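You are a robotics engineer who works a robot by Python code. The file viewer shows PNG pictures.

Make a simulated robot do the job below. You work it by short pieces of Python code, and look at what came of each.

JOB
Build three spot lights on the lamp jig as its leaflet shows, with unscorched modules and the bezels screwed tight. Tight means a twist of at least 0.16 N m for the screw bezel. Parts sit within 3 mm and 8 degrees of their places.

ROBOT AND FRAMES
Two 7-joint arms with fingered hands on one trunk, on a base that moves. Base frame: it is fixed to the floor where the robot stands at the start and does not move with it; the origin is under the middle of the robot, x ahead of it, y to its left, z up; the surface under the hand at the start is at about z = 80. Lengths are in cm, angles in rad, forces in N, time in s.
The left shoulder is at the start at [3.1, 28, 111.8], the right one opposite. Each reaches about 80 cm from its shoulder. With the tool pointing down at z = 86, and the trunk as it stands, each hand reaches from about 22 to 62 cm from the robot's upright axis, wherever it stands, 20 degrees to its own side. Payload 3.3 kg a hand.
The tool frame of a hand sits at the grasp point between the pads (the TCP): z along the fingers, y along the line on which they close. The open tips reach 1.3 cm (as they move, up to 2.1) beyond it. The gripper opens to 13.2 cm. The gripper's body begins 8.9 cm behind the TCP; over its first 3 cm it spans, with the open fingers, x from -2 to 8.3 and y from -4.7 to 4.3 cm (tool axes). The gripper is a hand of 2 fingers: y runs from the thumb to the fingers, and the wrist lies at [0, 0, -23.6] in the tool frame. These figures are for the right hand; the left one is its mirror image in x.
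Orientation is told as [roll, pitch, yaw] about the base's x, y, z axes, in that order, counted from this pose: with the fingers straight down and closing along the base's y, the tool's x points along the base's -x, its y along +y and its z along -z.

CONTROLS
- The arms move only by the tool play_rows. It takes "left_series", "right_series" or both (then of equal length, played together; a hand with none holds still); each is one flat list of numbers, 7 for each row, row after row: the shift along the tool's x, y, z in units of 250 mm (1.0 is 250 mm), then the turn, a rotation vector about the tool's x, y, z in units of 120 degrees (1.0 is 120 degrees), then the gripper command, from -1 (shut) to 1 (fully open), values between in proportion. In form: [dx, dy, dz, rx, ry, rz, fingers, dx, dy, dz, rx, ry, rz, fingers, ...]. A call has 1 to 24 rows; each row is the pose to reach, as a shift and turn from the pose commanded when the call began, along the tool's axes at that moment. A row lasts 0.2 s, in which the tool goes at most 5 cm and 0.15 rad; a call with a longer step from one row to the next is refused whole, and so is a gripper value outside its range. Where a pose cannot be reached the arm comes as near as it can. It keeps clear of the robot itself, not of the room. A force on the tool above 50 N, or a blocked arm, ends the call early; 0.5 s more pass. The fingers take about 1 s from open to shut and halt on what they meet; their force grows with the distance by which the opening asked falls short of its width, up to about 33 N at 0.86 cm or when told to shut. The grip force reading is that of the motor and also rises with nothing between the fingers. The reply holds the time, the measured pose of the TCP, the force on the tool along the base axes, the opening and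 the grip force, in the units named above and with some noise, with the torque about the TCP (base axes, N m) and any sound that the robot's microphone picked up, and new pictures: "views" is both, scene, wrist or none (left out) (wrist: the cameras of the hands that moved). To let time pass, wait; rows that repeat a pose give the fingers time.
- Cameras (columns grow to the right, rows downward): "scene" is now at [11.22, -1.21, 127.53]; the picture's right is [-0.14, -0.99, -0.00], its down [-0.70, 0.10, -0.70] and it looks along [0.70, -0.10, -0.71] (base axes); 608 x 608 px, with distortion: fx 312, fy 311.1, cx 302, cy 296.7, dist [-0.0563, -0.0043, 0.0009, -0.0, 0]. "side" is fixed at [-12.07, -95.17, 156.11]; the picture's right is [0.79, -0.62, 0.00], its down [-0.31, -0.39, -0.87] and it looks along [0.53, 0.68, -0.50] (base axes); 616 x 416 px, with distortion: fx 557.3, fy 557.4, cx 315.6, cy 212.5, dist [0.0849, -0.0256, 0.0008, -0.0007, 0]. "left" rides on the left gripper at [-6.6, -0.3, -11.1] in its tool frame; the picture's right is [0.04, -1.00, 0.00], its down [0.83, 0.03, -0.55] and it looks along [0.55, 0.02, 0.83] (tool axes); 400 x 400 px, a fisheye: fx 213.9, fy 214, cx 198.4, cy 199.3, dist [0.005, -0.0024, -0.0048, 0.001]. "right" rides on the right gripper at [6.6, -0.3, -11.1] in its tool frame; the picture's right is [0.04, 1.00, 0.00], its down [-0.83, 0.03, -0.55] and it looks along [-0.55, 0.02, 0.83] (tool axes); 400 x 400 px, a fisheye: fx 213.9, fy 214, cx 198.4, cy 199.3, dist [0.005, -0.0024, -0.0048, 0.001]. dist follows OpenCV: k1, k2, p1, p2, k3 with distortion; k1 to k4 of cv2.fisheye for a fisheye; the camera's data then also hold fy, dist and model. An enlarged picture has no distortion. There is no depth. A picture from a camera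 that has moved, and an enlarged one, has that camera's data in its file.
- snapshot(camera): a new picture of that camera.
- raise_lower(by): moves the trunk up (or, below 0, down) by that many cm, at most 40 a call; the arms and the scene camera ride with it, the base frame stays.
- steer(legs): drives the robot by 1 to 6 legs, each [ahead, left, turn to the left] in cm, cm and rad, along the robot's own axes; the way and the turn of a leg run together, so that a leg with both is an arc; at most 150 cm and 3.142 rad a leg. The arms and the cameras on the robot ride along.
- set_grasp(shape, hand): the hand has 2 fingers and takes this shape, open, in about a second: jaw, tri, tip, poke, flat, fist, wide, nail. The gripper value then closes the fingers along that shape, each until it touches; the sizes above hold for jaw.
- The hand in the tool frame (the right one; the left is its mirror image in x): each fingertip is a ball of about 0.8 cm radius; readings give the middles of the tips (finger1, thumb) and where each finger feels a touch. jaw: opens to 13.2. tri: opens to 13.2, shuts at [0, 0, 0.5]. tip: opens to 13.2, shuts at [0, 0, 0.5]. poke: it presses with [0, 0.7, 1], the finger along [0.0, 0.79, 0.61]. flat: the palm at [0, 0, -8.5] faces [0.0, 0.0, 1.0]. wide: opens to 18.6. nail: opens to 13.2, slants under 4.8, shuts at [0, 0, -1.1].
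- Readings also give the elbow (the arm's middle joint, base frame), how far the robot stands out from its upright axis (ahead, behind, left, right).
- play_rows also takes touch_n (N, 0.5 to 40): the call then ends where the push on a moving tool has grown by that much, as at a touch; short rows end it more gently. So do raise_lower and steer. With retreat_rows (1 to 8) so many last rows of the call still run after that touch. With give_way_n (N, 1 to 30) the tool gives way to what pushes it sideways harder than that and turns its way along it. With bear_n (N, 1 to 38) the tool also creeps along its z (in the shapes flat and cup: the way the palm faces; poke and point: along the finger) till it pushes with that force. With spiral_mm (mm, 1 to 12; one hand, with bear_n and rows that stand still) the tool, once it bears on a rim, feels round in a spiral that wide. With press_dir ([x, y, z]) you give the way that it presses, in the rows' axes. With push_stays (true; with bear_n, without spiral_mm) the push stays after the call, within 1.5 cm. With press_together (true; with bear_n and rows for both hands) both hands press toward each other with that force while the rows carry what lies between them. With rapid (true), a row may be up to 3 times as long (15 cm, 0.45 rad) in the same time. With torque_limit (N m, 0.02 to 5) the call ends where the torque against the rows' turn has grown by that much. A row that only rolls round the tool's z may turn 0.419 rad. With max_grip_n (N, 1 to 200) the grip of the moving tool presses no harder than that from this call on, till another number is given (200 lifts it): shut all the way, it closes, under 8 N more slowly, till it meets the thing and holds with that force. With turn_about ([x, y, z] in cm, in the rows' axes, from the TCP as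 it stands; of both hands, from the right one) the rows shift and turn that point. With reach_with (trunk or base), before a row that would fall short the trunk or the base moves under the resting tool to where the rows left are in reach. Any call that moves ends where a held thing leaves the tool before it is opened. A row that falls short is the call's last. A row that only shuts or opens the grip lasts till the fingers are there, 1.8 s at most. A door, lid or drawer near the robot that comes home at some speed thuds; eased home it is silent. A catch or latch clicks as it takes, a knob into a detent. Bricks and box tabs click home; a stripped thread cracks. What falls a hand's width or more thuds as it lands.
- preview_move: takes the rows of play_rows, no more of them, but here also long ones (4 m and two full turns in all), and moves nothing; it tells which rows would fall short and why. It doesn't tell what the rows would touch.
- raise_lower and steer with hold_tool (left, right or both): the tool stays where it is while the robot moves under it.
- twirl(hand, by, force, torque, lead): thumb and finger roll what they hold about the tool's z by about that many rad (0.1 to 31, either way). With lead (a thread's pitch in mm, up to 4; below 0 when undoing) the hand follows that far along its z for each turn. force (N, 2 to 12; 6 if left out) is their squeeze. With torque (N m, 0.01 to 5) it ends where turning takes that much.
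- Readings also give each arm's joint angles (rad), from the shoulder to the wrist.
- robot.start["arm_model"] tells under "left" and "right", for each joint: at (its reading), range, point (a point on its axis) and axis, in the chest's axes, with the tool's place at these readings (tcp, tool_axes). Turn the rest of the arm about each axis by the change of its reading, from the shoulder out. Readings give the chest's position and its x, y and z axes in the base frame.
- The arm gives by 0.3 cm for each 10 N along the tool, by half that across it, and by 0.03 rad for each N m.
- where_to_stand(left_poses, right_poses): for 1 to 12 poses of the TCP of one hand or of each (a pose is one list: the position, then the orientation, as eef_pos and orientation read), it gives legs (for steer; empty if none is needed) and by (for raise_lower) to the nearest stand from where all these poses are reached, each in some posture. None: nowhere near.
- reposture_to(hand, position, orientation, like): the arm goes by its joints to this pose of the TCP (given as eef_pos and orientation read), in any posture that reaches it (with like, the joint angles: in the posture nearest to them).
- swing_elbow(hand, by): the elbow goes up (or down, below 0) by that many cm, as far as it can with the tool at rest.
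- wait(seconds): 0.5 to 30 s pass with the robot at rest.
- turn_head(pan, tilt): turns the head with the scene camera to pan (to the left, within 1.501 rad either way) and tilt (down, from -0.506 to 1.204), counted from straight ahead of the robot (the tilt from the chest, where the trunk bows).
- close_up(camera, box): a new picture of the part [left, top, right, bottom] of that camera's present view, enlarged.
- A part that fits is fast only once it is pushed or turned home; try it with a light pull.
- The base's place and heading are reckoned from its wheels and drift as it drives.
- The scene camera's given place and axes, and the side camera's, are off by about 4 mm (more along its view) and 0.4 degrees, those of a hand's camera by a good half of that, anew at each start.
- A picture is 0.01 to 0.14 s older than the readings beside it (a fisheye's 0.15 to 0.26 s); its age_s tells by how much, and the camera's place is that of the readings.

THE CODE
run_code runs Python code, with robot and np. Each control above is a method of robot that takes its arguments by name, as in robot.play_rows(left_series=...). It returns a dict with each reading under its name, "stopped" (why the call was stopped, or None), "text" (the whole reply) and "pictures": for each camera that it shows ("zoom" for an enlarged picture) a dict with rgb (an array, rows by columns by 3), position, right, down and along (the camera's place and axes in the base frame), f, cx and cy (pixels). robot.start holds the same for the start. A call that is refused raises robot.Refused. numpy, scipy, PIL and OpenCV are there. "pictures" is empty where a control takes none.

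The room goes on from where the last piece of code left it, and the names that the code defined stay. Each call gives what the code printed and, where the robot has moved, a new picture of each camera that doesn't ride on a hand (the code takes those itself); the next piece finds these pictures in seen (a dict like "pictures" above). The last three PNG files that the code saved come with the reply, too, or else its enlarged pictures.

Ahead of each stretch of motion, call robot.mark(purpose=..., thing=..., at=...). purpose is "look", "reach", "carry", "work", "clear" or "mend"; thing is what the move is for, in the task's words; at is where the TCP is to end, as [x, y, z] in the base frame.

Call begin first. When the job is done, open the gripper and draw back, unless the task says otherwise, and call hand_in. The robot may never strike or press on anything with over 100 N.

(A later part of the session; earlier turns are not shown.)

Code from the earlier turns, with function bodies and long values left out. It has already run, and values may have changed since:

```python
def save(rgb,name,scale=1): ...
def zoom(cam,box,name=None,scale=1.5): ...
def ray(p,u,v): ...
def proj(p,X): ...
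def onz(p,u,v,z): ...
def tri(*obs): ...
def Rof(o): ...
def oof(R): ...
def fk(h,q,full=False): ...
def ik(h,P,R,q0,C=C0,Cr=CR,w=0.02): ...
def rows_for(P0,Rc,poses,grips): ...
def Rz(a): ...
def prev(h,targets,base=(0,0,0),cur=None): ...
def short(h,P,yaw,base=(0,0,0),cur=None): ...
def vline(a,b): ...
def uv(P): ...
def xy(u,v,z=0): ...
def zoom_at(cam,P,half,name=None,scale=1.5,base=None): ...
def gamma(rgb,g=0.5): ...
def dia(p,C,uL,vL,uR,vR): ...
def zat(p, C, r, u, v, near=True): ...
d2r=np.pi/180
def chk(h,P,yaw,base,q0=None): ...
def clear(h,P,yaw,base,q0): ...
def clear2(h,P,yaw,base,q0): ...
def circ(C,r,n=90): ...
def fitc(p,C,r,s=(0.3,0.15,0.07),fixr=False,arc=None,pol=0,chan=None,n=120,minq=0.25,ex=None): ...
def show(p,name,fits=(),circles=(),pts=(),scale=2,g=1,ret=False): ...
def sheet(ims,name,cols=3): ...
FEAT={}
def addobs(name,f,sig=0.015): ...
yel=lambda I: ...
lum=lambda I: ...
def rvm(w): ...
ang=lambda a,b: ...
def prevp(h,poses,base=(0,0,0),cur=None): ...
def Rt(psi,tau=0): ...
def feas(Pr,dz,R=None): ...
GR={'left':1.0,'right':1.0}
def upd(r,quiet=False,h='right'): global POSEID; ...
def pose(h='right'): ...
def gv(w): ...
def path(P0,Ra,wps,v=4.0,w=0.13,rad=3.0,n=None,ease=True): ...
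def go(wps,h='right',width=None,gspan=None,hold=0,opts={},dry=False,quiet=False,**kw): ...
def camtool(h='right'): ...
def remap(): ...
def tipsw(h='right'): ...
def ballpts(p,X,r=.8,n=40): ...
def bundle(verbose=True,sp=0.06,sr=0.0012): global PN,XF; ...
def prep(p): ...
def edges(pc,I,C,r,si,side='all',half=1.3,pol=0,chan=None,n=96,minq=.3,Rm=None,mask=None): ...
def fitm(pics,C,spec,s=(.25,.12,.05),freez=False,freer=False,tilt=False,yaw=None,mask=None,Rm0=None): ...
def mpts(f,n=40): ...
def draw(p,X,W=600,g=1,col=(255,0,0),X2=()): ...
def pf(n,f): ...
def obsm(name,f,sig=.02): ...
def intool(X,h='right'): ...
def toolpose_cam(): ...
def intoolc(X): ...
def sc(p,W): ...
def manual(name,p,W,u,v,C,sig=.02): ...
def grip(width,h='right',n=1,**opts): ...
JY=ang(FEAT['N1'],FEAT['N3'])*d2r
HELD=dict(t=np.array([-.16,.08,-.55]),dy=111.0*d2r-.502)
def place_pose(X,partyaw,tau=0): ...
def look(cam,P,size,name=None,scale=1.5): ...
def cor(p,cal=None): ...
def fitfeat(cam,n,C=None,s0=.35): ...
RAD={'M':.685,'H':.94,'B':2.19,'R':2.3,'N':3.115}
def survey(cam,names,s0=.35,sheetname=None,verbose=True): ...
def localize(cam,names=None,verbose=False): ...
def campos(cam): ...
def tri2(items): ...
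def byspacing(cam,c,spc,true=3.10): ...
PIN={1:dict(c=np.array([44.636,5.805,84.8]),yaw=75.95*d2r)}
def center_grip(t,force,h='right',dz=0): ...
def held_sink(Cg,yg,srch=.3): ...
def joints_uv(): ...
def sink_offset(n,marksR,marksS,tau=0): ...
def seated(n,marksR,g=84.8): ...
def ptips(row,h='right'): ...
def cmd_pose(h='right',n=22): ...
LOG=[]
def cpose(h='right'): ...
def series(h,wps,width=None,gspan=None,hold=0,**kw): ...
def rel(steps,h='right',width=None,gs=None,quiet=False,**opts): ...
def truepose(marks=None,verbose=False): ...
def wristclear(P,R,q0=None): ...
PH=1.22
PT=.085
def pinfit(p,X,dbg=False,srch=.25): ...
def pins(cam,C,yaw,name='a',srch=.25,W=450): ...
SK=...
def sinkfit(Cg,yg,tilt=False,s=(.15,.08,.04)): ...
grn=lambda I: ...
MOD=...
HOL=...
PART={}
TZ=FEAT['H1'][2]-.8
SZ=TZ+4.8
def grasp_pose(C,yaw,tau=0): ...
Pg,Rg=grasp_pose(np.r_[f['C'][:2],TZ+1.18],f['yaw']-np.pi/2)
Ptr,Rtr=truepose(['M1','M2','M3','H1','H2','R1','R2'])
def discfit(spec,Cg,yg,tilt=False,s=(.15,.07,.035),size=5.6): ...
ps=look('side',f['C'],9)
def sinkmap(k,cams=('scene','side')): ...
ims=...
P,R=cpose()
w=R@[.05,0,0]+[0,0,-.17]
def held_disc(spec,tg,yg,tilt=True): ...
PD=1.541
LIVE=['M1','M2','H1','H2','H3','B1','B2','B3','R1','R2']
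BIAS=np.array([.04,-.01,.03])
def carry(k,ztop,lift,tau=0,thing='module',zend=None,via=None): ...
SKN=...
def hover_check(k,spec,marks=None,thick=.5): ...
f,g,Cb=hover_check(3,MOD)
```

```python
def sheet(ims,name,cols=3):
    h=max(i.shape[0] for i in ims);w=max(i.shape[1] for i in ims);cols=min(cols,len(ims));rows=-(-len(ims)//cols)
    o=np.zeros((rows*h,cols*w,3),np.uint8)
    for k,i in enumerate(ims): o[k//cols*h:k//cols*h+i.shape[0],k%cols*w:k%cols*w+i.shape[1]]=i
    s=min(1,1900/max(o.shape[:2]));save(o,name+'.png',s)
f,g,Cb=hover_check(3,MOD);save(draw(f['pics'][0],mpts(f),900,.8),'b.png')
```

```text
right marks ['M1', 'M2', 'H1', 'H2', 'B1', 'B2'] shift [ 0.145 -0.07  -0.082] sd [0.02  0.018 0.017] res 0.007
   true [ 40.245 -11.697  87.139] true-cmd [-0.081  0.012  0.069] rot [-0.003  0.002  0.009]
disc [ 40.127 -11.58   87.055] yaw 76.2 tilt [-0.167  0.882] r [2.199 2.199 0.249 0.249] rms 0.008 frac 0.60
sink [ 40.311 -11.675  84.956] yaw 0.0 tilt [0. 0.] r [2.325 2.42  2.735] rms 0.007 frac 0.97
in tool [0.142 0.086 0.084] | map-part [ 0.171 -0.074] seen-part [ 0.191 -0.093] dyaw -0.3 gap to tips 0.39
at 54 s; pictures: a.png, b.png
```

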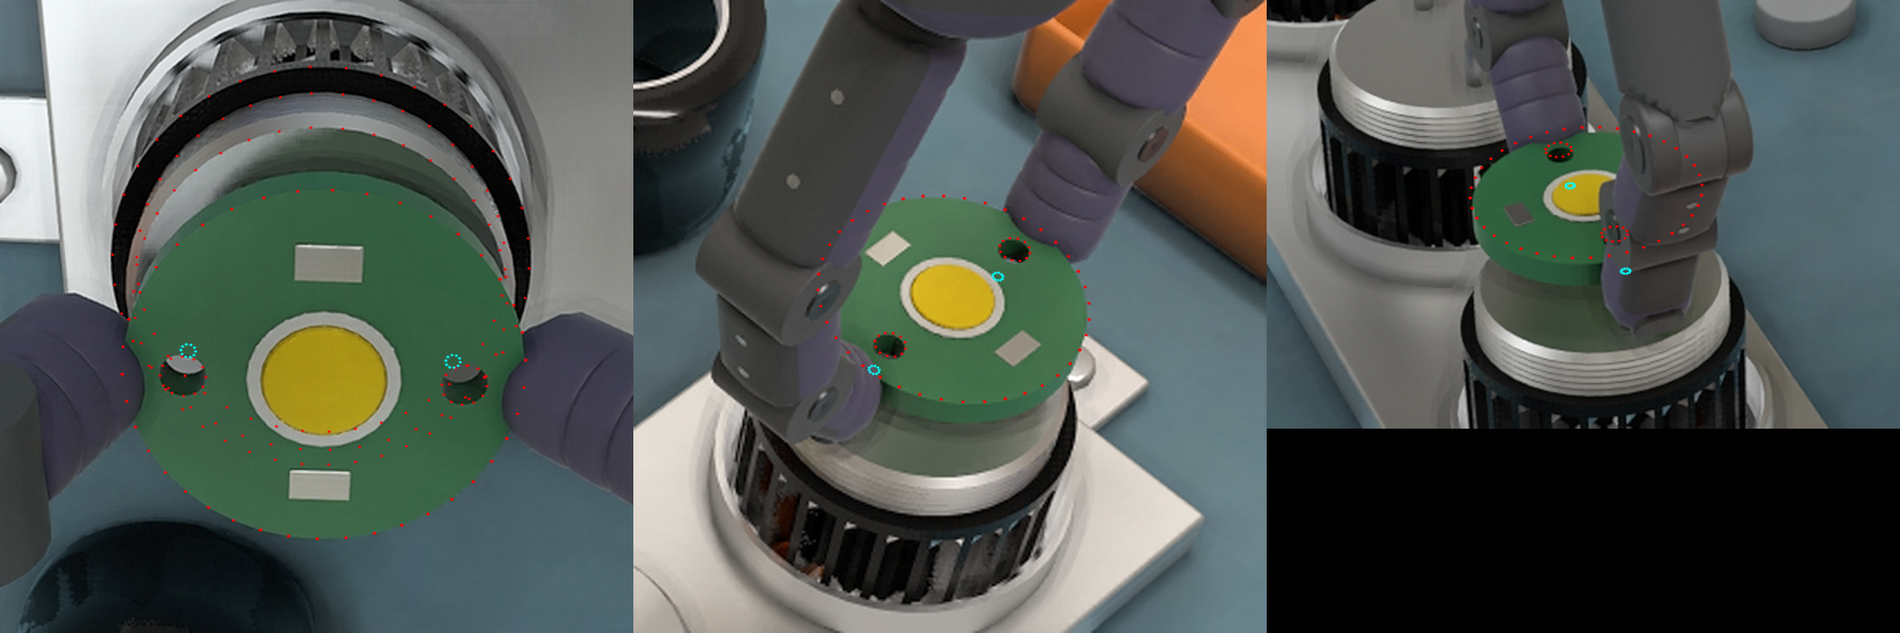

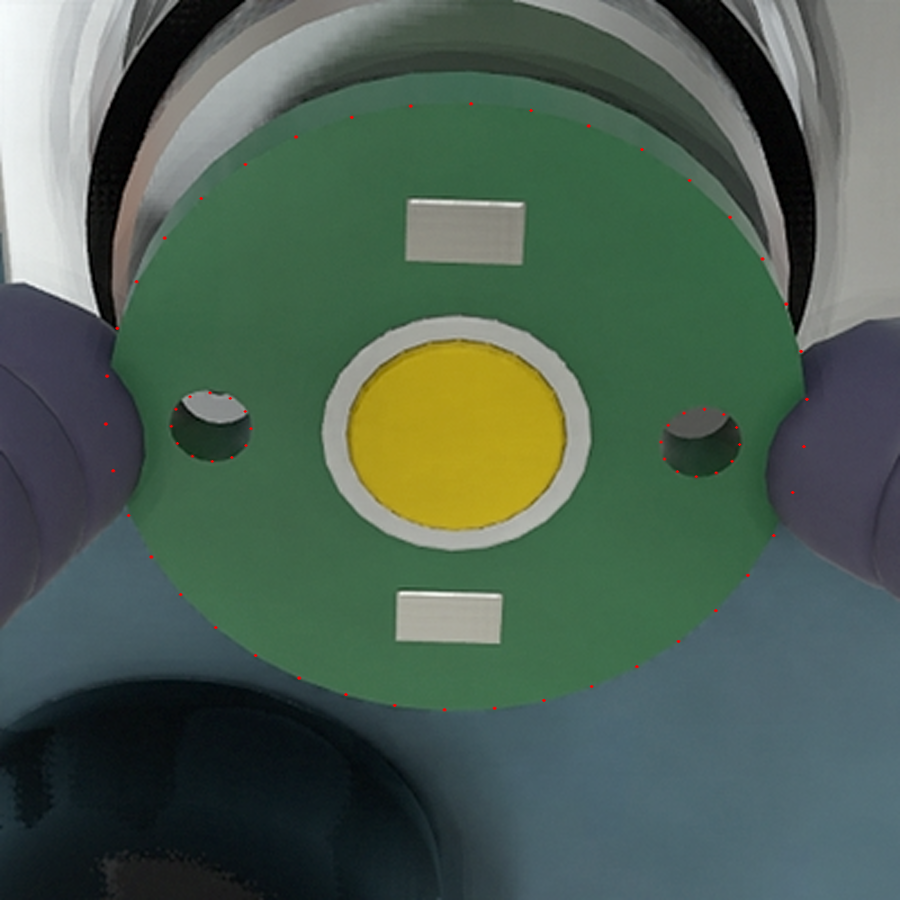

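```python
MOD=[dict(r=2.199,side='far',half=1.25,pol=0),dict(r=2.199,side='near',half=1.3,pol=0,smax=.06),dict(r=.249,dx=PD,pol=0,n=32,smax=.08),dict(r=.249,dx=-PD,pol=0,n=32,smax=.08)]
P_,R_=toolpose_cam();f=discfit(MOD,f['C'],f['yaw'],tilt=True);f=discfit(MOD,f['C'],f['yaw'],tilt=False)
d=[.09,-.07]
rel([[*d,-.08]]+[[*d,-z] for z in(.2,.35,.5,.65,.8,.95,1.1,1.25,1.4)],touch_n=2)
f,g,Cb=hover_check(3,MOD);save(draw(f['pics'][0],mpts(f),700,.8),'b.png')
```

```text
disc [ 40.133 -11.585  87.038] yaw 76.4 tilt [-0.111  0.553] r [2.199 2.199 0.249 0.249] rms 0.009 frac 0.85
disc [ 40.151 -11.589  87.   ] yaw 76.5 tilt [0. 0.] r [2.199 2.199 0.249 0.249] rms 0.009 frac 0.88
t=56.3 stop: None P [ 40.41 -11.71  85.62] o [ 0.001  0.002 -0.24 ] F [0.1, -0.2, 0.5] T [0.01, 0.02, -0.01] w 3.89 gf 7.8 tips [[-0.04, 2.77, 0.55], [-0.03, -2.73, 0.57]]
   q [1.967, 1.272, -2.176, 2.187, -1.306, -0.056, 0.888] elbow uv [ 28.076 -15.4   122.34 ]
   | right_touch: [[0.11, 2.24, 0.46], [0.06, -2.23, 0.46]]
   | right joints allow a turn about the tool's z of: [2.094, -3.84]
right marks ['M2', 'H1', 'H2', 'B1', 'R1'] shift [0.037 0.084 0.045] sd [0.019 0.019 0.024] res 0.004
   cmd [ 40.411 -11.783  85.656] [ 0.001 -0.001 -0.246] minus planned [-0.006 -0.004 -0.014] [-0.001 -0.001  0.002] | read-cmd [-0.001  0.073 -0.036] fit 0.057
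   true [ 40.398 -11.747  85.776] true-cmd [-0.013  0.036  0.121] rot [-0.002  0.003  0.005]
disc [ 40.303 -11.638  85.628] yaw 76.2 tilt [-0.232  0.168] r [2.199 2.199 0.249 0.249] rms 0.007 frac 0.77
sink [ 40.306 -11.67   84.956] yaw 0.0 tilt [0. 0.] r [2.325 2.42  2.735] rms 0.007 frac 0.95
in tool [0.117 0.083 0.149] | map-part [-0.011 -0.015] seen-part [ 0.004 -0.029] dyaw -0.3 gap to tips -1.04
at 56 s; pictures: scene, side, a.png, b.png
```

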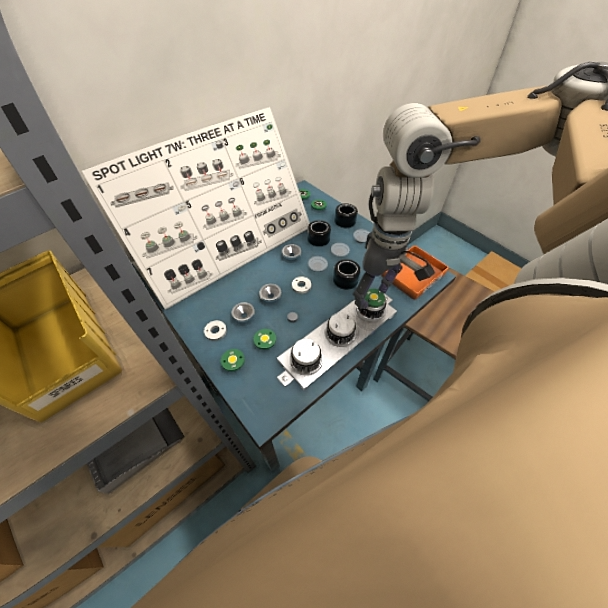

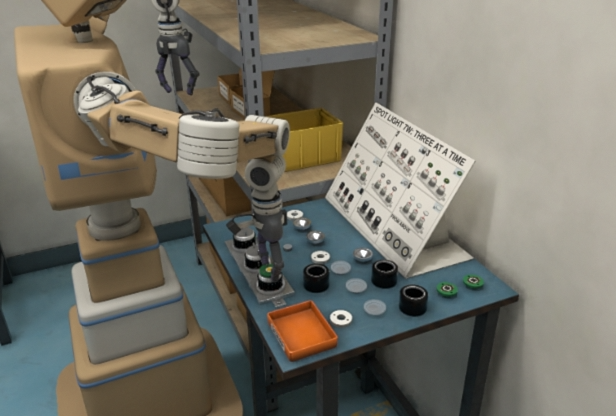

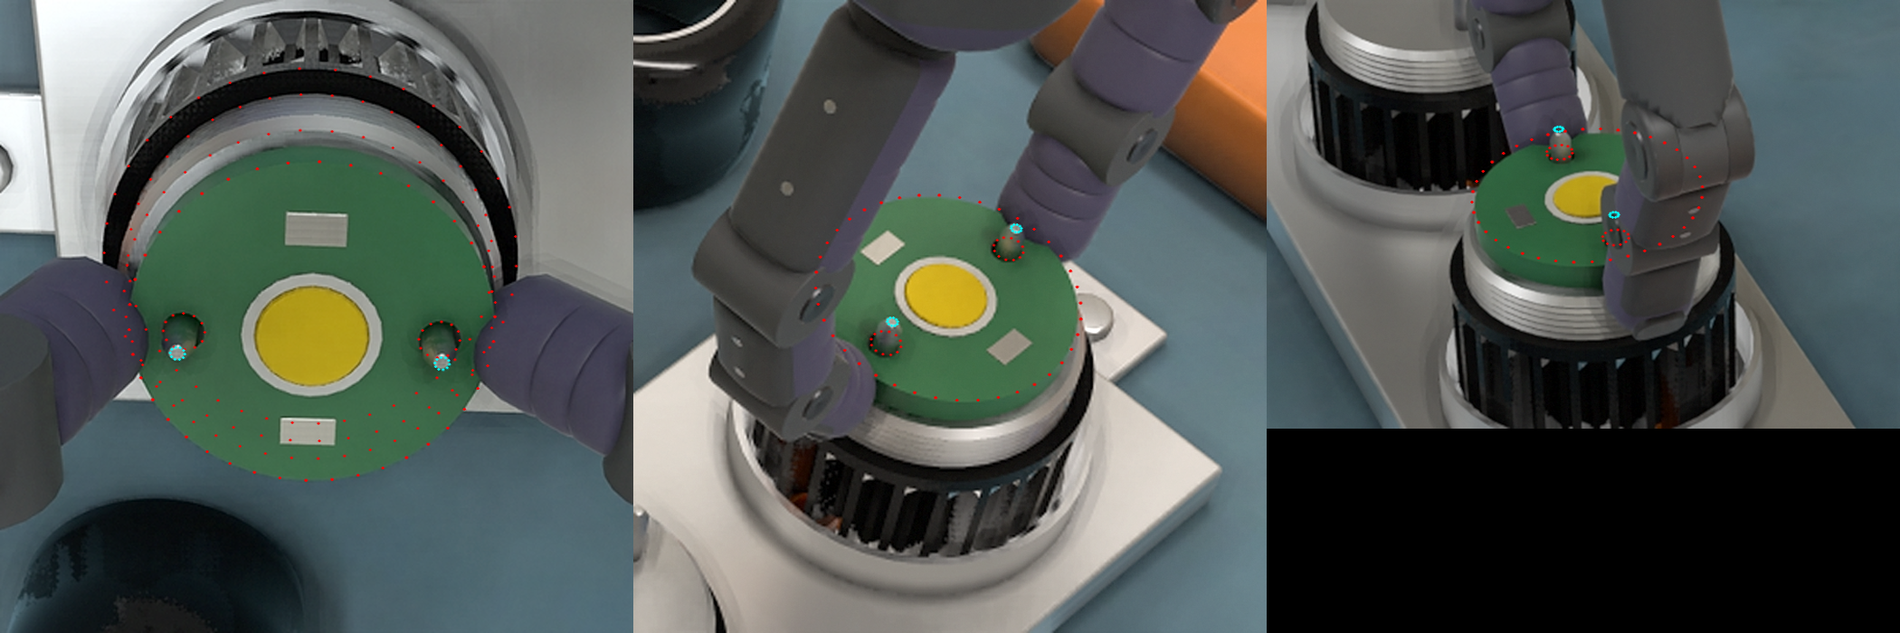

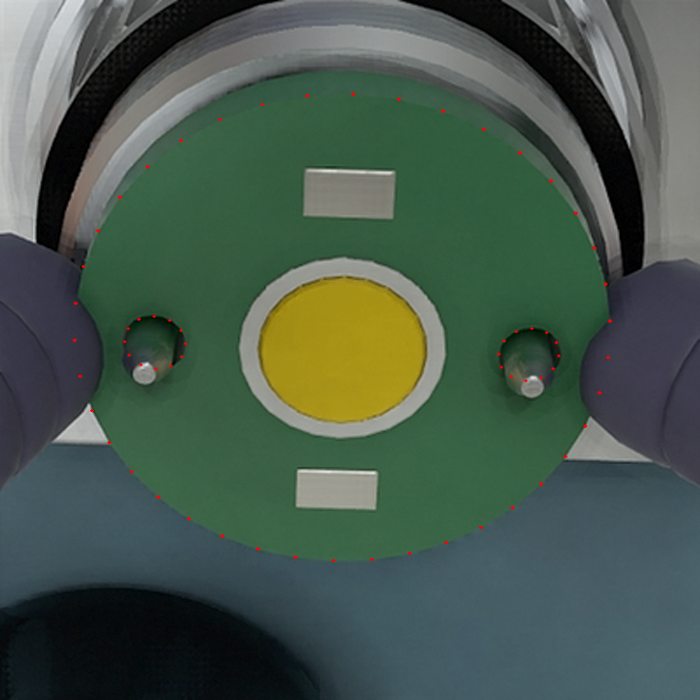

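```python
rel([[0,0,-z] for z in(.12,.24,.36,.48,.6)],touch_n=3)
def reach(C,yaw,lift,width,thing,tau=0,open_to=None,clear_thing=None,bz=0):
    P,R=cpose()
    robot.mark(purpose='clear',thing=clear_thing or thing,at=[float(P[0]),float(P[1]),float(lift)])
    grip(open_to or width)
    Pg,Rg=grasp_pose(C,yaw,tau);Pg[2]+=bz
    robot.mark(purpose='reach',thing=thing,at=[float(x) for x in Pg])
    go([(np.r_[P[:2],lift],R),(np.r_[Pg[:2],lift],Rg),(Pg+[0,0,.7],Rg),(Pg,Rg)],v=[2.0,3.5,2,.35],rad=[1.8,3.5,0],width=width,gspan=(1,2))
f=PART['M2'];reach(np.r_[f['C'][:2],TZ+1.12],f['yaw']-np.pi/2,89.5,5.5,'module')
Ptr,Rtr=truepose(LIVE)
f=discfit(MOD,np.r_[PART['M2']['C'][:2],TZ+1.3],PART['M2']['yaw']);tt=Rtr.T@(f['C']-Ptr);print('in tool',tt)
def lampcheck(k,spec,z,name=None,cams=('scene','side')):
    ps=[look(c,np.r_[PIN[k]['c'][:2],z],7.5) for c in cams];f=fitm(ps,np.r_[PIN[k]['c'][:2],z],spec,s=(.15,.06),freez=True,tilt=True,yaw=PIN[k]['yaw'] if any('dx' in e for e in spec) else None)
    pf('lamp%d'%k,f);print('    off',f['C']-np.r_[PIN[k]['c'][:2],z]);return [draw(p,mpts(f),600,.8) for p in ps]
localize('scene',LIVE)
sheet([draw(f['pics'][0],mpts(f),600,.8)]+lampcheck(3,MOD,SZ+.5),'a',3)
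```

```text
t=57.6 stop: stopped in row 4 (right hand): the force on the tool changed by as much as was asked; the commanded pose now lies on the row's line, as far along as the tool got P [ 40.57 -11.81  85.67] o [ 0.001  0.002 -0.24 ] F [0.5, -0.4, 1.4] T [0.0, 0.01, 0.0] w 3.88 gf 7.6 tips [[-0.04, 2.77, 0.55], [-0.03, -2.68, 0.4]]
   q [1.962, 1.272, -2.175, 2.18, -1.304, -0.056, 0.881] elbow uv [ 28.215 -15.51  121.84 ]
   | right_touch: [[0.02, 2.22, 0.6], [0.02, -2.15, 0.52]]
   | right joints allow a turn about the tool's z of: [2.094, -3.84]
   | stopped in row 4 (right hand): the force on the tool changed by as much as was asked; the commanded pose now lies on the row's line, as far along as the tool got
   cmd [ 40.425 -11.793  85.518] [-0.    -0.001 -0.248] minus planned [ 0.014 -0.009  0.462] [-0.001  0.001 -0.002] | read-cmd [ 0.145 -0.017  0.152] fit 0.056
t=58.6 stop: None P [ 40.31 -11.78  85.51] o [ 0.001  0.002 -0.24 ] F [0.5, -0.5, 0.4] T [-0.01, -0.01, 0.04] w 5.55 gf 0.0 tips [[-0.01, 3.57, 0.57], [-0.02, -3.62, 0.41]]
   q [1.962, 1.276, -2.176, 2.185, -1.304, -0.059, 0.883] elbow uv [ 27.978 -15.289 121.7  ]
   | left_mean force: [-0.11, 0.13, -0.05]
   | right_mean force: [0.4, 0.21, 1.04]
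   | right joints allow a turn about the tool's z of: [2.094, -3.84]
   cmd [ 40.412 -11.779  85.552] [-0.    -0.001 -0.247] minus planned [0.001 0.004 0.496] [-0.001  0.    -0.001] | read-cmd [-0.102 -0.001 -0.042] fit 0.066
t=62.7 stop: None P [53.87  6.69 81.7 ] o [ 0.004  0.004 -0.071] F [0.0, -0.5, -0.6] T [0.02, -0.06, 0.01] w 5.53 gf 0.1 tips [[-0.01, 3.57, 0.57], [-0.02, -3.62, 0.41]]
   q [1.693, 0.442, -2.033, 1.841, -1.141, -0.021, 1.216] elbow uv [ 44.859   1.739 120.82 ]
   | right joints allow a turn about the tool's z of: [1.745, -4.363]
right marks ['M2', 'H1', 'H2', 'R1'] shift [ 0.091 -0.067 -0.017] sd [0.015 0.014 0.02 ] res 0.008
   cmd [53.752  6.74  81.726] [ 0.001  0.001 -0.075] minus planned [-0.025 -0.01  -0.009] [ 0.001  0.001 -0.   ] | read-cmd [ 0.118 -0.05  -0.026] fit 0.054
   true [53.802  6.739 81.782] true-cmd [ 0.05  -0.001  0.055] rot [0.002 0.002 0.004]
disc [53.799  6.762 81.442] yaw 85.7 tilt [0. 0.] r [2.199 2.199 0.249 0.249] rms 0.008 frac 0.98
in tool [0.003 0.022 0.339]
scene marks ['M1', 'M2', 'H1', 'H2', 'H3', 'B1', 'B2', 'B3'] shift [ 0.003  0.014 -0.009] sd [0.041 0.039 0.029] res 0.003
lamp3 [ 40.293 -11.688  85.435] yaw 76.3 tilt [ 0.126 -0.039] r [2.199 2.199 0.249 0.249] rms 0.007 frac 0.76
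    off [ 0.003 -0.032 -0.01 ]
at 63 s; pictures: scene, side, a.png
```

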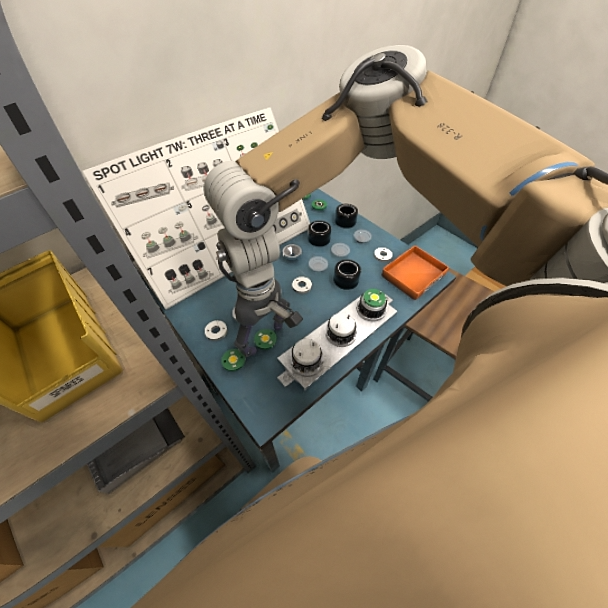

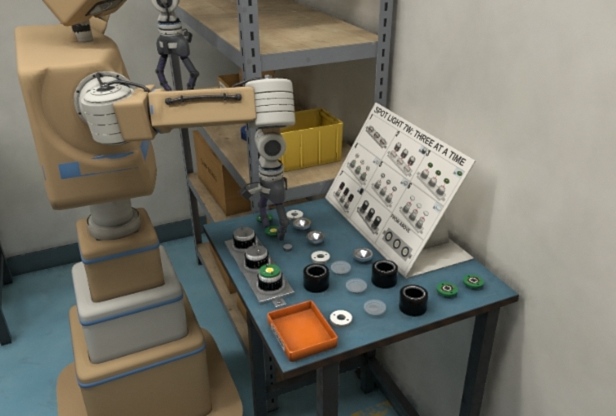

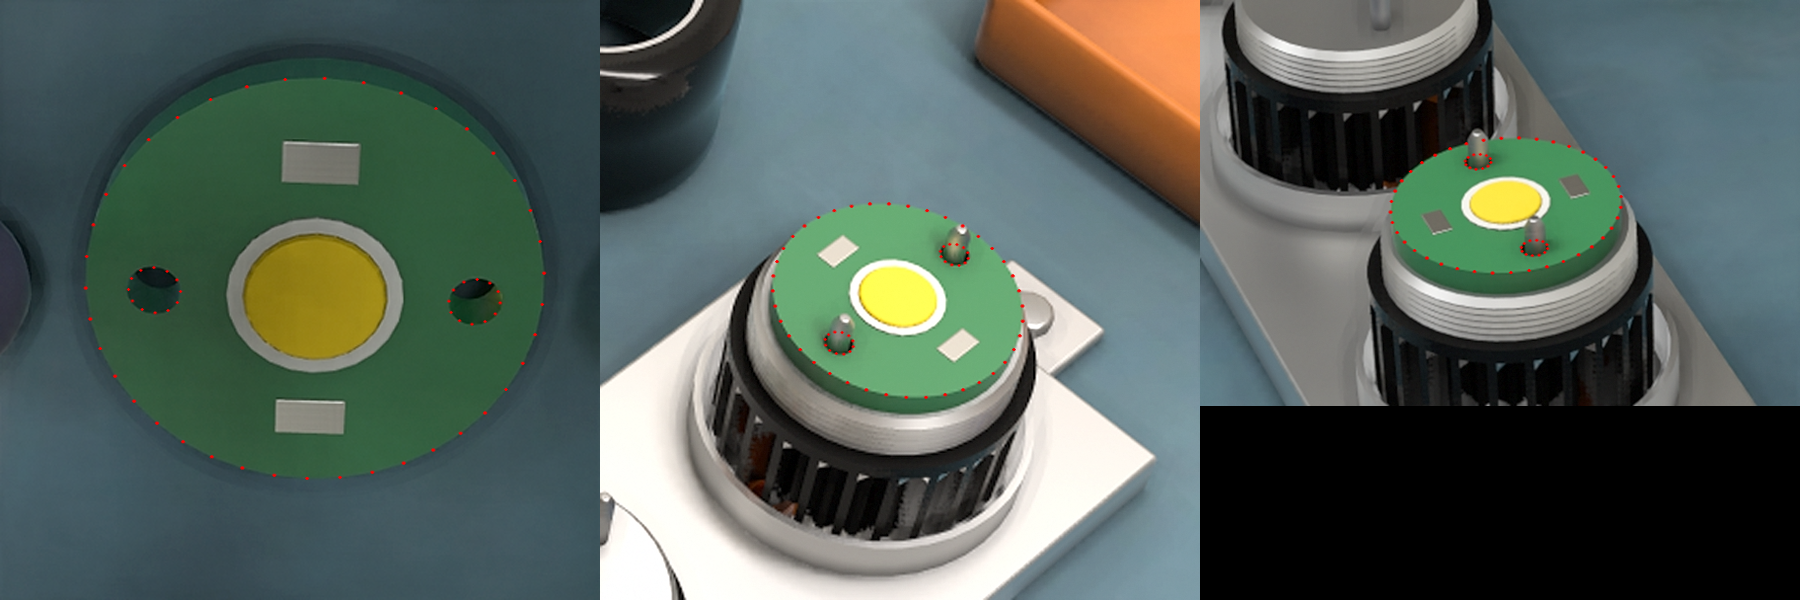

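```python
grip(0,max_grip_n=8);LIVE.remove('M2')
f=held_disc(MOD,tt,PART['M2']['yaw'],tilt=False)
BIAS=np.array([0,.01,.08])
carry(2,SZ+PH+.3+.5,89.6,zend=85.7)
f,g,Cb=hover_check(2,MOD)
```

```text
t=64.1 stop: None P [53.83  6.7  81.67] o [ 0.004  0.004 -0.071] F [-0.2, 0.8, 0.1] T [0.02, -0.02, -0.04] w 3.82 gf 8.2 tips [[0.09, 2.78, 0.45], [0.06, -2.77, 0.5]]
   q [1.693, 0.442, -2.033, 1.843, -1.14, -0.023, 1.218] elbow uv [ 44.859   1.739 120.82 ]
   | left_mean force: [0.05, 0.16, 0.0]
   | right_mean force: [-0.02, -0.02, -0.16]
   | right_touch: [[-0.13, 2.31, 0.49], [-0.04, -2.07, 0.38]]
   | right joints allow a turn about the tool's z of: [1.745, -4.363]
disc [53.738  6.876 81.538] yaw 85.4 tilt [0. 0.] r [2.199 2.199 0.249 0.249] rms 0.008 frac 0.98
held [-0.064  0.065  0.23 ] 89.5135875859445
   cmd [53.738  6.736 81.702] [-0.     0.003 -0.074] minus planned [-0.039 -0.014 -0.034] [-0.     0.003  0.   ] | read-cmd [ 0.092 -0.036 -0.032] fit 0.067
t=67.7 stop: None P [42.38 -3.07 87.05] o [-0.002  0.001 -0.217] F [0.3, 0.2, -0.3] T [0.0, -0.04, 0.01] w 3.96 gf 3.4 tips [[0.09, 2.78, 0.45], [0.06, -2.77, 0.5]]
   q [1.894, 0.983, -2.068, 2.361, -1.281, -0.061, 1.318] elbow uv [ 35.695 -10.921 123.92 ]
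   | right_touch: [[-0.15, 2.27, 0.48], [-0.09, -2.27, 0.55]]
   | right joints allow a turn about the tool's z of: [1.571, -4.189]
right marks ['M1', 'H2', 'H3', 'B3', 'R2'] shift [ 0.025  0.059 -0.009] sd [0.022 0.018 0.015] res 0.005
   cmd [42.431 -3.011 87.07 ] [-0.001 -0.    -0.219] minus planned [ 0.007 -0.    -0.046] [-0.001  0.    -0.   ] | read-cmd [-0.051 -0.059 -0.02 ] fit 0.058
   true [42.455 -3.038 87.155] true-cmd [ 0.024 -0.027  0.085] rot [-0.002 -0.002  0.004]
disc [42.552 -2.969 86.897] yaw 77.3 tilt [-0.421  0.038] r [2.199 2.199 0.249 0.249] rms 0.007 frac 0.83
sink [42.508 -2.947 84.949] yaw 0.0 tilt [0. 0.] r [2.325 2.42  2.735] rms 0.007 frac 0.99
in tool [-0.079  0.089  0.258] | map-part [-0.05  0.02] seen-part [-0.043  0.026] dyaw -0.3 gap to tips 0.23
at 68 s; pictures: scene, side, a.png
```

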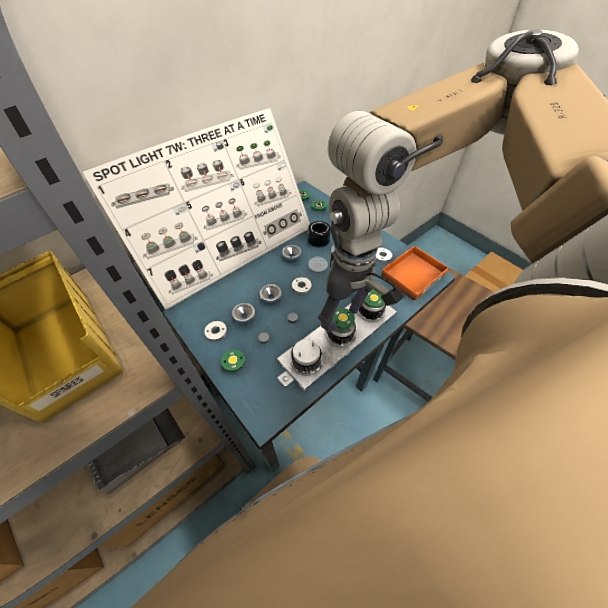

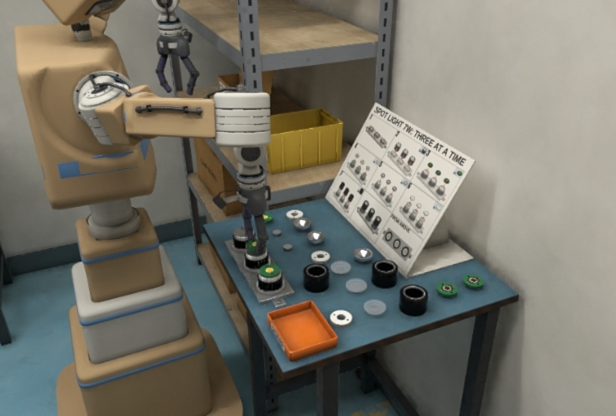

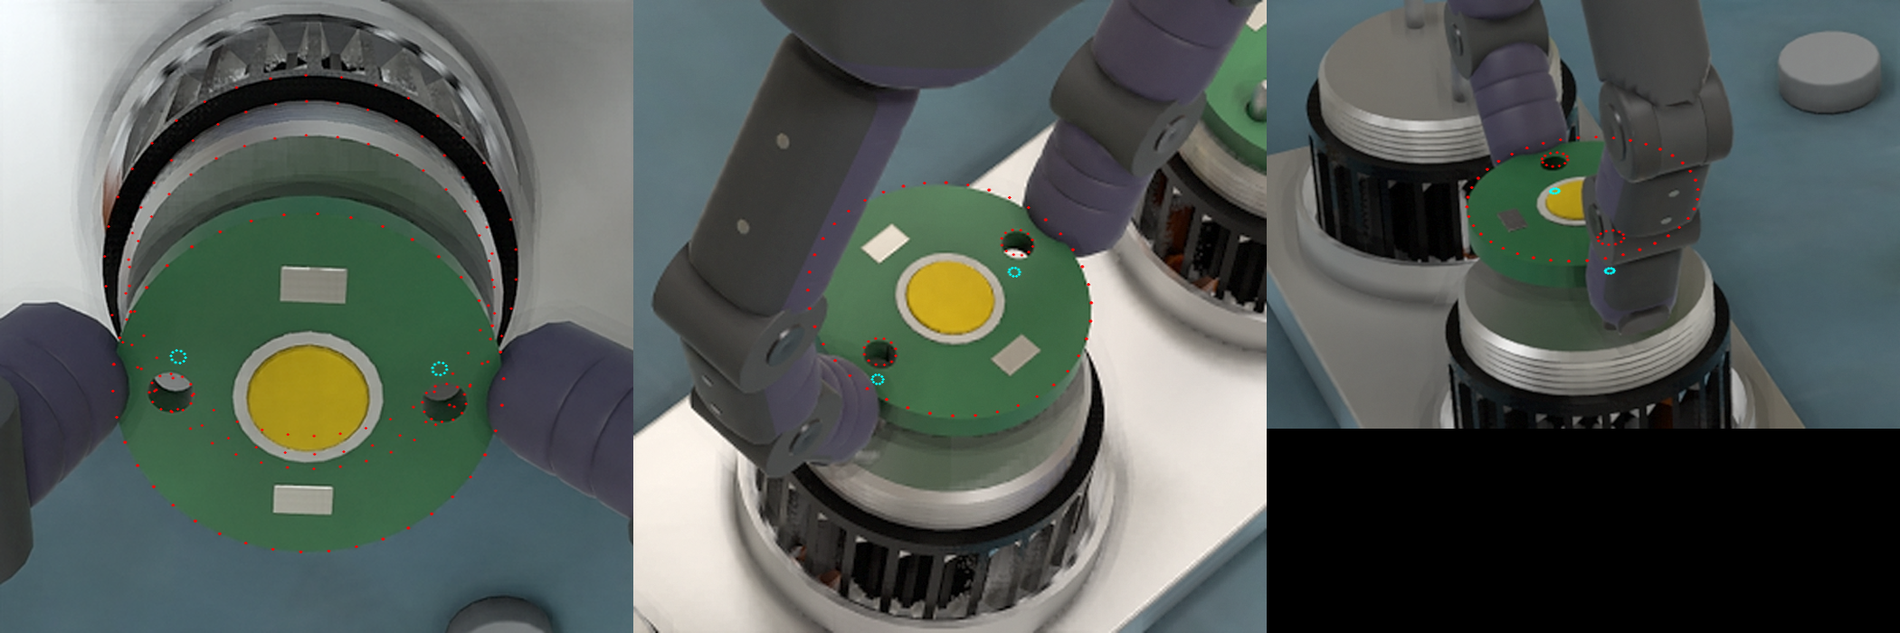

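```python
def lower(d,depth,touch=2.5,step=.2,extra=.35):
    zs=list(np.arange(step,depth+extra+1e-6,step))
    return rel([[*d,-.08]]+[[*d,-z] for z in zs],touch_n=touch)
lower([-.04,.01],1.45)
f,g,Cb=hover_check(2,MOD)
```

```text
t=70.2 stop: stopped in row 10 (right hand): the force on the tool changed by as much as was asked; the commanded pose now lies on the row's line, as far along as the tool got P [42.42 -2.97 85.72] o [-0.002  0.001 -0.217] F [-0.3, 0.6, 0.4] T [-0.03, -0.01, 0.02] w 3.93 gf 4.7 tips [[0.09, 2.78, 0.45], [0.06, -2.77, 0.5]]
   q [1.845, 0.977, -2.077, 2.339, -1.258, -0.106, 1.297] elbow uv [ 35.595 -10.544 122.74 ]
   | right_touch: [[-0.17, 2.38, 0.57], [-0.11, -2.14, 0.53]]
   | right joints allow a turn about the tool's z of: [1.571, -4.189]
   | stopped in row 10 (right hand): the force on the tool changed by as much as was asked; the commanded pose now lies on the row's line, as far along as the tool got
right marks ['M1', 'H2', 'H3', 'B3', 'R2'] shift [ 0.095 -0.021 -0.088] sd [0.021 0.018 0.015] res 0.006
   cmd [42.399 -2.998 85.661] [-0.    -0.001 -0.219] minus planned [0.008 0.003 0.391] [ 0.001 -0.001 -0.   ] | read-cmd [0.021 0.028 0.059] fit 0.055
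   true [42.418 -2.99  85.73 ] true-cmd [0.018 0.007 0.069] rot [-0.002 -0.     0.004]
disc [42.539 -2.933 85.469] yaw 77.3 tilt [ 0.081 -0.316] r [2.199 2.199 0.249 0.249] rms 0.009 frac 0.75
sink [42.511 -2.937 84.949] yaw 0.0 tilt [0. 0.] r [2.325 2.42  2.735] rms 0.008 frac 1.00
in tool [-0.106  0.082  0.261] | map-part [-0.041 -0.019] seen-part [-0.031 -0.004] dyaw -0.4 gap to tips -1.20
at 70 s; pictures: scene, side, a.png
```

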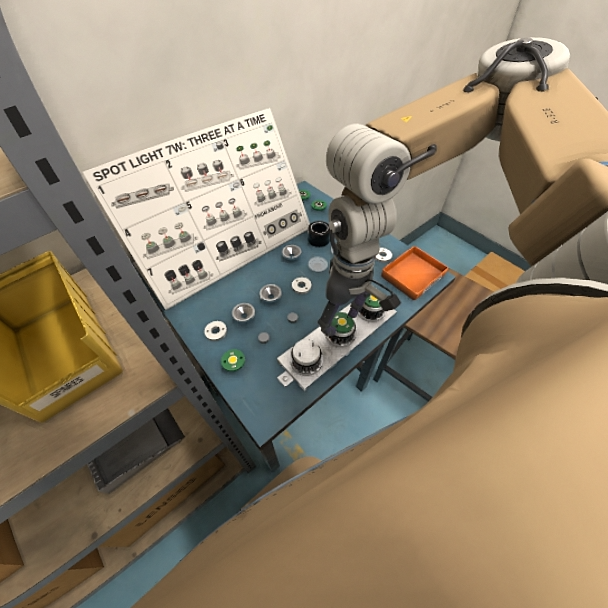

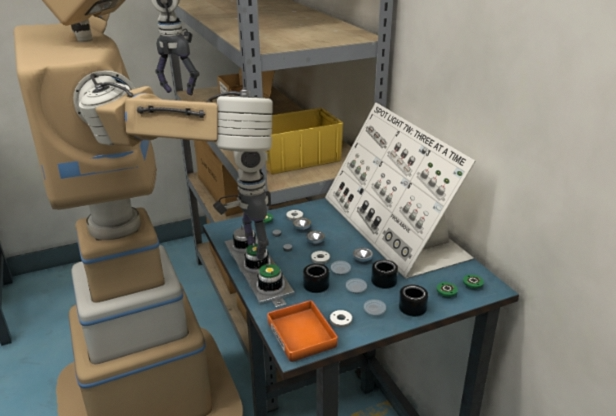

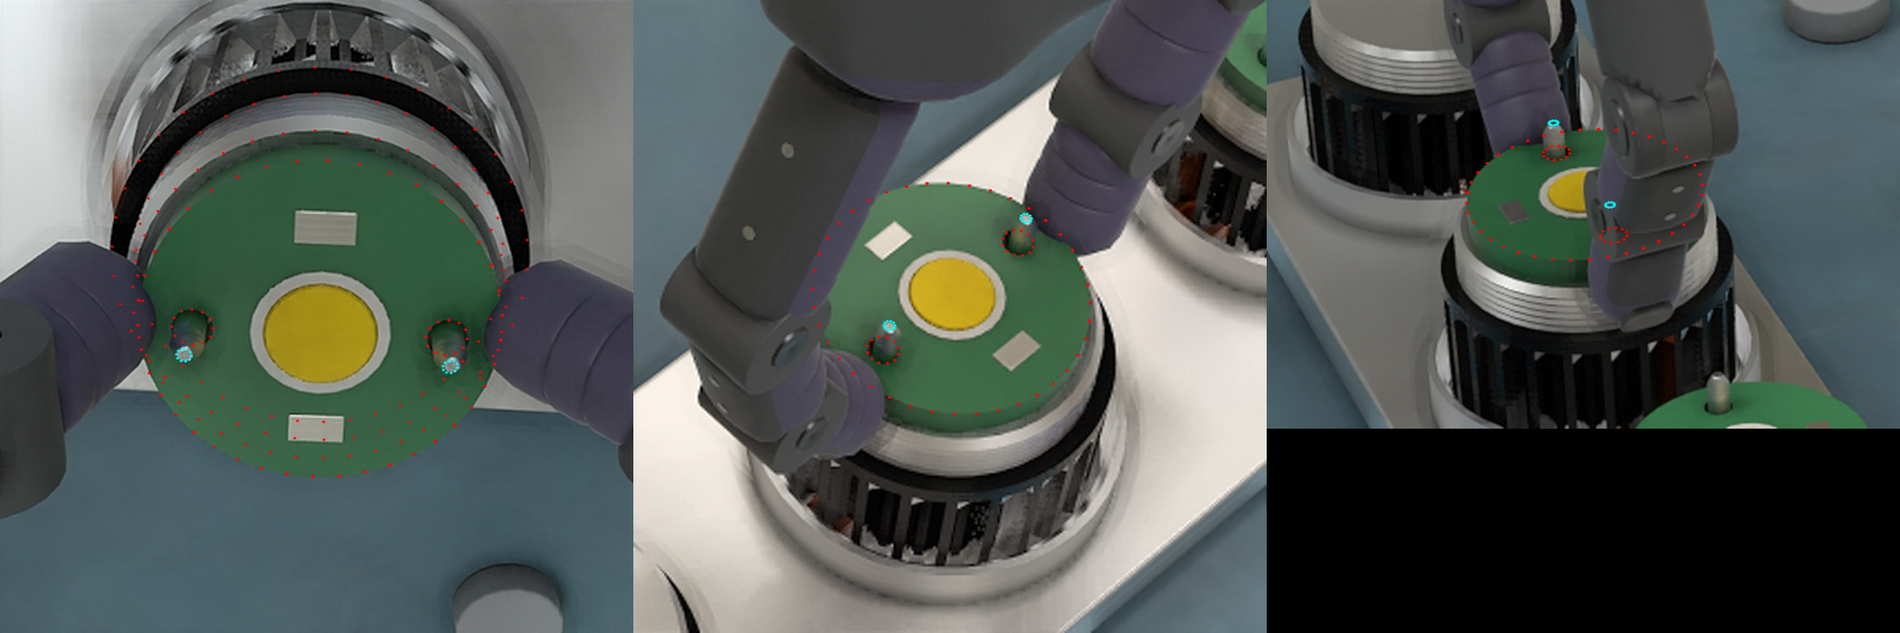

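```python
BIAS=np.array([.03,0,.07])
f=PART['M1'];Pg,Rg=grasp_pose(np.r_[f['C'][:2],TZ+1.15],f['yaw']-np.pi/2,10*d2r);print(wristclear(Pg,Rg),wristclear(Pg+[0,0,7],Rg))
reach(np.r_[f['C'][:2],TZ+1.15],f['yaw']-np.pi/2,89.3,5.5,'module',tau=10*d2r)
Ptr,Rtr=truepose(LIVE)
f=discfit(MOD,np.r_[PART['M1']['C'][:2],TZ+1.3],PART['M1']['yaw']);tt=Rtr.T@(f['C']-Ptr);print('in tool',tt,'from grip point',f['C']-Ptr-Rtr@[0,0,.5])
localize('scene',LIVE)
sheet([draw(f['pics'][0],mpts(f),600,.8)]+lampcheck(2,MOD,SZ+.5),'a',3);print(joints_uv()[3:6])
```

```text
['e0.0 J5 [ 54.7  24.4 112.1] vmax 30.2 J6 vmax 30.5', 'e0.0 J5 [ 54.9  24.4 112.1] vmax 30.3 J6 vmax 30.5', 'e0.0 J5 [ 53.9  24.5 112. ] vmax 29.9 J6 vmax 30.2'] ['e0.0 J5 [ 53.8  24.6 119. ] vmax 30.1 J6 vmax 30.3', 'e0.0 J5 [ 54.1  24.5 119. ] vmax 30.2 J6 vmax 30.4', 'e0.0 J5 [ 53.   24.5 118.8] vmax 29.6 J6 vmax 30.1']
t=71.2 stop: None P [42.43 -2.97 85.71] o [-0.002  0.001 -0.217] F [-0.4, 0.2, 0.5] T [-0.01, -0.02, 0.02] w 5.51 gf 0.0 tips [[0.02, 3.56, 0.56], [0.03, -3.67, 0.48]]
   q [1.845, 0.977, -2.077, 2.339, -1.258, -0.108, 1.297] elbow uv [ 35.595 -10.544 122.74 ]
   | left_mean force: [0.21, 0.07, -0.17]
   | right_mean force: [-0.13, 0.01, -0.07]
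   | right joints allow a turn about the tool's z of: [1.571, -4.189]
   cmd [42.402 -2.995 85.683] [ 0.    -0.001 -0.22 ] minus planned [0.011 0.006 0.413] [ 0.001 -0.001 -0.001] | read-cmd [0.028 0.025 0.027] fit 0.063
t=75.1 stop: None P [55.69 13.68 81.73] o [-0.001  0.175 -0.672] F [-0.2, -0.1, -0.1] T [0.02, -0.01, 0.02] w 5.5 gf 0.0 tips [[0.02, 3.56, 0.56], [0.03, -3.67, 0.48]]
   q [1.648, 0.232, -2.007, 1.541, -1.115, 0.232, 1.758] elbow uv [ 46.238   7.814 120.41 ]
   | right joints allow a turn about the tool's z of: [1.396, -5.061]
right marks ['M1', 'H1', 'H2', 'R1'] shift [-0.002  0.004  0.002] sd [0.014 0.015 0.024] res 0.008
   cmd [55.803 13.75  81.714] [ 0.001  0.175 -0.673] minus planned [-0.027  0.022 -0.004] [ 0.001 -0.    -0.   ] | read-cmd [-0.113 -0.07   0.016] fit 0.061
   true [55.791 13.811 81.741] true-cmd [-0.012  0.06   0.027] rot [-0.002 -0.002  0.004]
disc [55.78  13.783 81.412] yaw 51.4 tilt [0. 0.] r [2.199 2.199 0.249 0.249] rms 0.007 frac 0.93
in tool [-0.065 -0.029  0.323] from grip point [ 0.056 -0.082  0.164]
scene marks ['M1', 'H2', 'H3', 'B1', 'B2', 'B3', 'R2'] shift [-0.004  0.012 -0.001] sd [0.042 0.04  0.035] res 0.003
lamp2 [42.545 -2.952 85.436] yaw 77.3 tilt [0.155 0.179] r [2.199 2.199 0.249 0.249] rms 0.008 frac 0.73
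    off [ 0.044 -0.    -0.01 ]
[[ 46.309   7.846 120.199]
 [ 54.084  24.479 112.265]
 [ 54.578  24.585 105.2  ]]
at 75 s; pictures: scene, side, a.png
```

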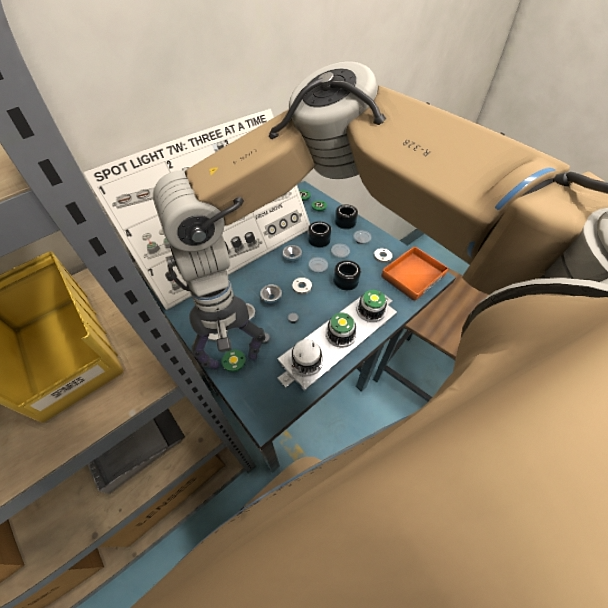

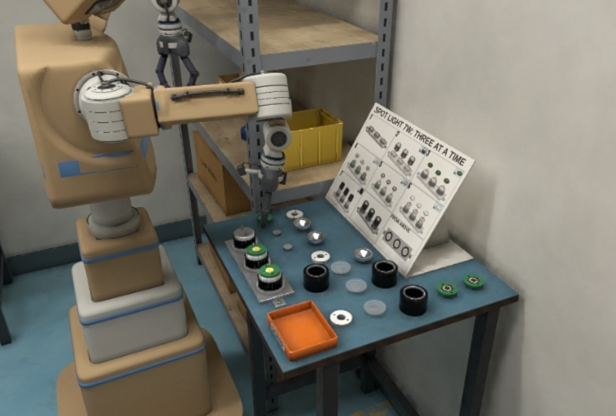

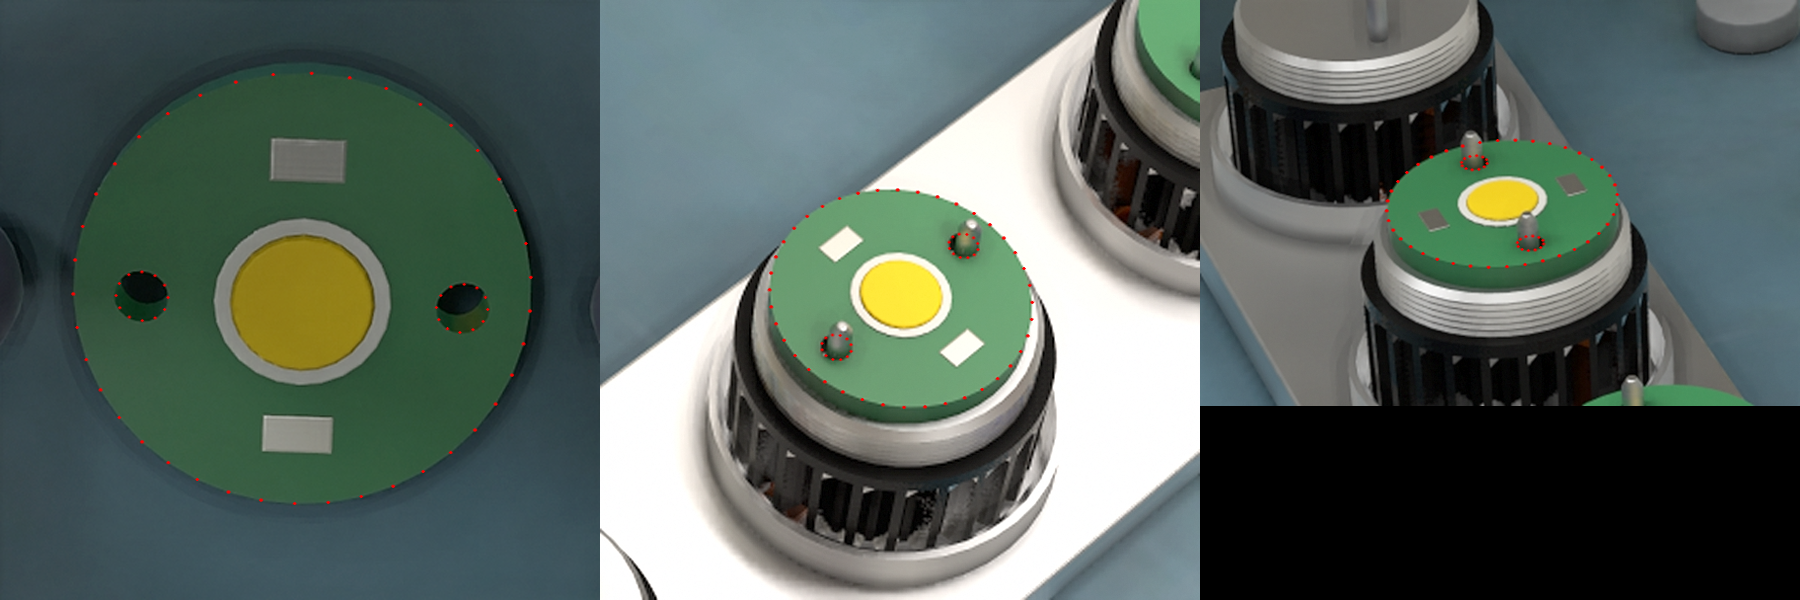

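```python
grip(0,max_grip_n=8);LIVE.remove('M1')
f=held_disc(MOD,tt,PART['M1']['yaw'],tilt=False)
BIAS=np.array([.01,.01,.07])
carry(1,SZ+PH+.3+.5,89.6,tau=10*d2r,zend=85.7)
f,g,Cb=hover_check(1,MOD)
```

```text
t=76.6 stop: None P [55.68 13.68 81.72] o [-0.001  0.175 -0.672] F [0.1, -0.2, -0.6] T [0.03, 0.0, 0.05] w 3.88 gf 8.1 tips [[0.01, 2.9, 0.56], [0.05, -2.72, 0.6]]
   q [1.648, 0.232, -2.007, 1.541, -1.115, 0.232, 1.758] elbow uv [ 46.238   7.814 120.41 ]
   | left_mean force: [0.12, 0.19, 0.09]
   | right_mean force: [0.06, 0.1, 0.14]
   | right_touch: [[-0.14, 2.35, 0.56], [-0.02, -2.1, 0.53]]
   | right joints allow a turn about the tool's z of: [1.396, -5.061]
disc [55.839 13.845 81.483] yaw 50.7 tilt [0. 0.] r [2.199 2.199 0.249 0.249] rms 0.007 frac 0.87
held [-0.05   0.068  0.241] 89.10698203653332
   cmd [55.806 13.757 81.705] [ 0.001  0.175 -0.671] minus planned [-0.024  0.029 -0.013] [ 0.001 -0.001  0.002] | read-cmd [-0.126 -0.077  0.015] fit 0.054
t=79.2 stop: None P [44.52  5.65 87.17] o [ 0.     0.174 -0.23 ] F [-0.3, -0.3, -0.4] T [-0.02, 0.01, 0.0] w 3.84 gf 8.4 tips [[0.01, 2.9, 0.56], [0.05, -2.72, 0.6]]
   q [1.826, 0.609, -1.993, 2.175, -1.236, 0.168, 1.527] elbow uv [ 42.22   -2.673 124.37 ]
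   | right_touch: [[-0.06, 2.37, 0.56], [-0.02, -2.03, 0.53]]
   | right joints allow a turn about the tool's z of: [1.396, -4.538]
right marks ['H1', 'B1', 'B2', 'R1', 'R2'] shift [0.091 0.006 0.036] sd [0.021 0.019 0.019] res 0.005
   cmd [44.59   5.714 87.163] [-0.002  0.175 -0.231] minus planned [-0.015  0.007  0.022] [-0.002  0.001 -0.001] | read-cmd [-0.07  -0.064  0.007] fit 0.056
   true [44.554  5.638 87.226] true-cmd [-0.036 -0.076  0.063] rot [-0.    -0.001  0.001]
disc [44.599  5.737 86.951] yaw 76.0 tilt [-0.121  0.443] r [2.199 2.199 0.249 0.249] rms 0.007 frac 0.90
sink [44.632  5.795 84.937] yaw 0.0 tilt [0. 0.] r [2.325 2.42  2.735] rms 0.009 frac 0.92
in tool [-0.068  0.107  0.267] | map-part [0.043 0.047] seen-part [0.037 0.06 ] dyaw -0.1 gap to tips 0.29
at 79 s; pictures: scene, side, a.png
```

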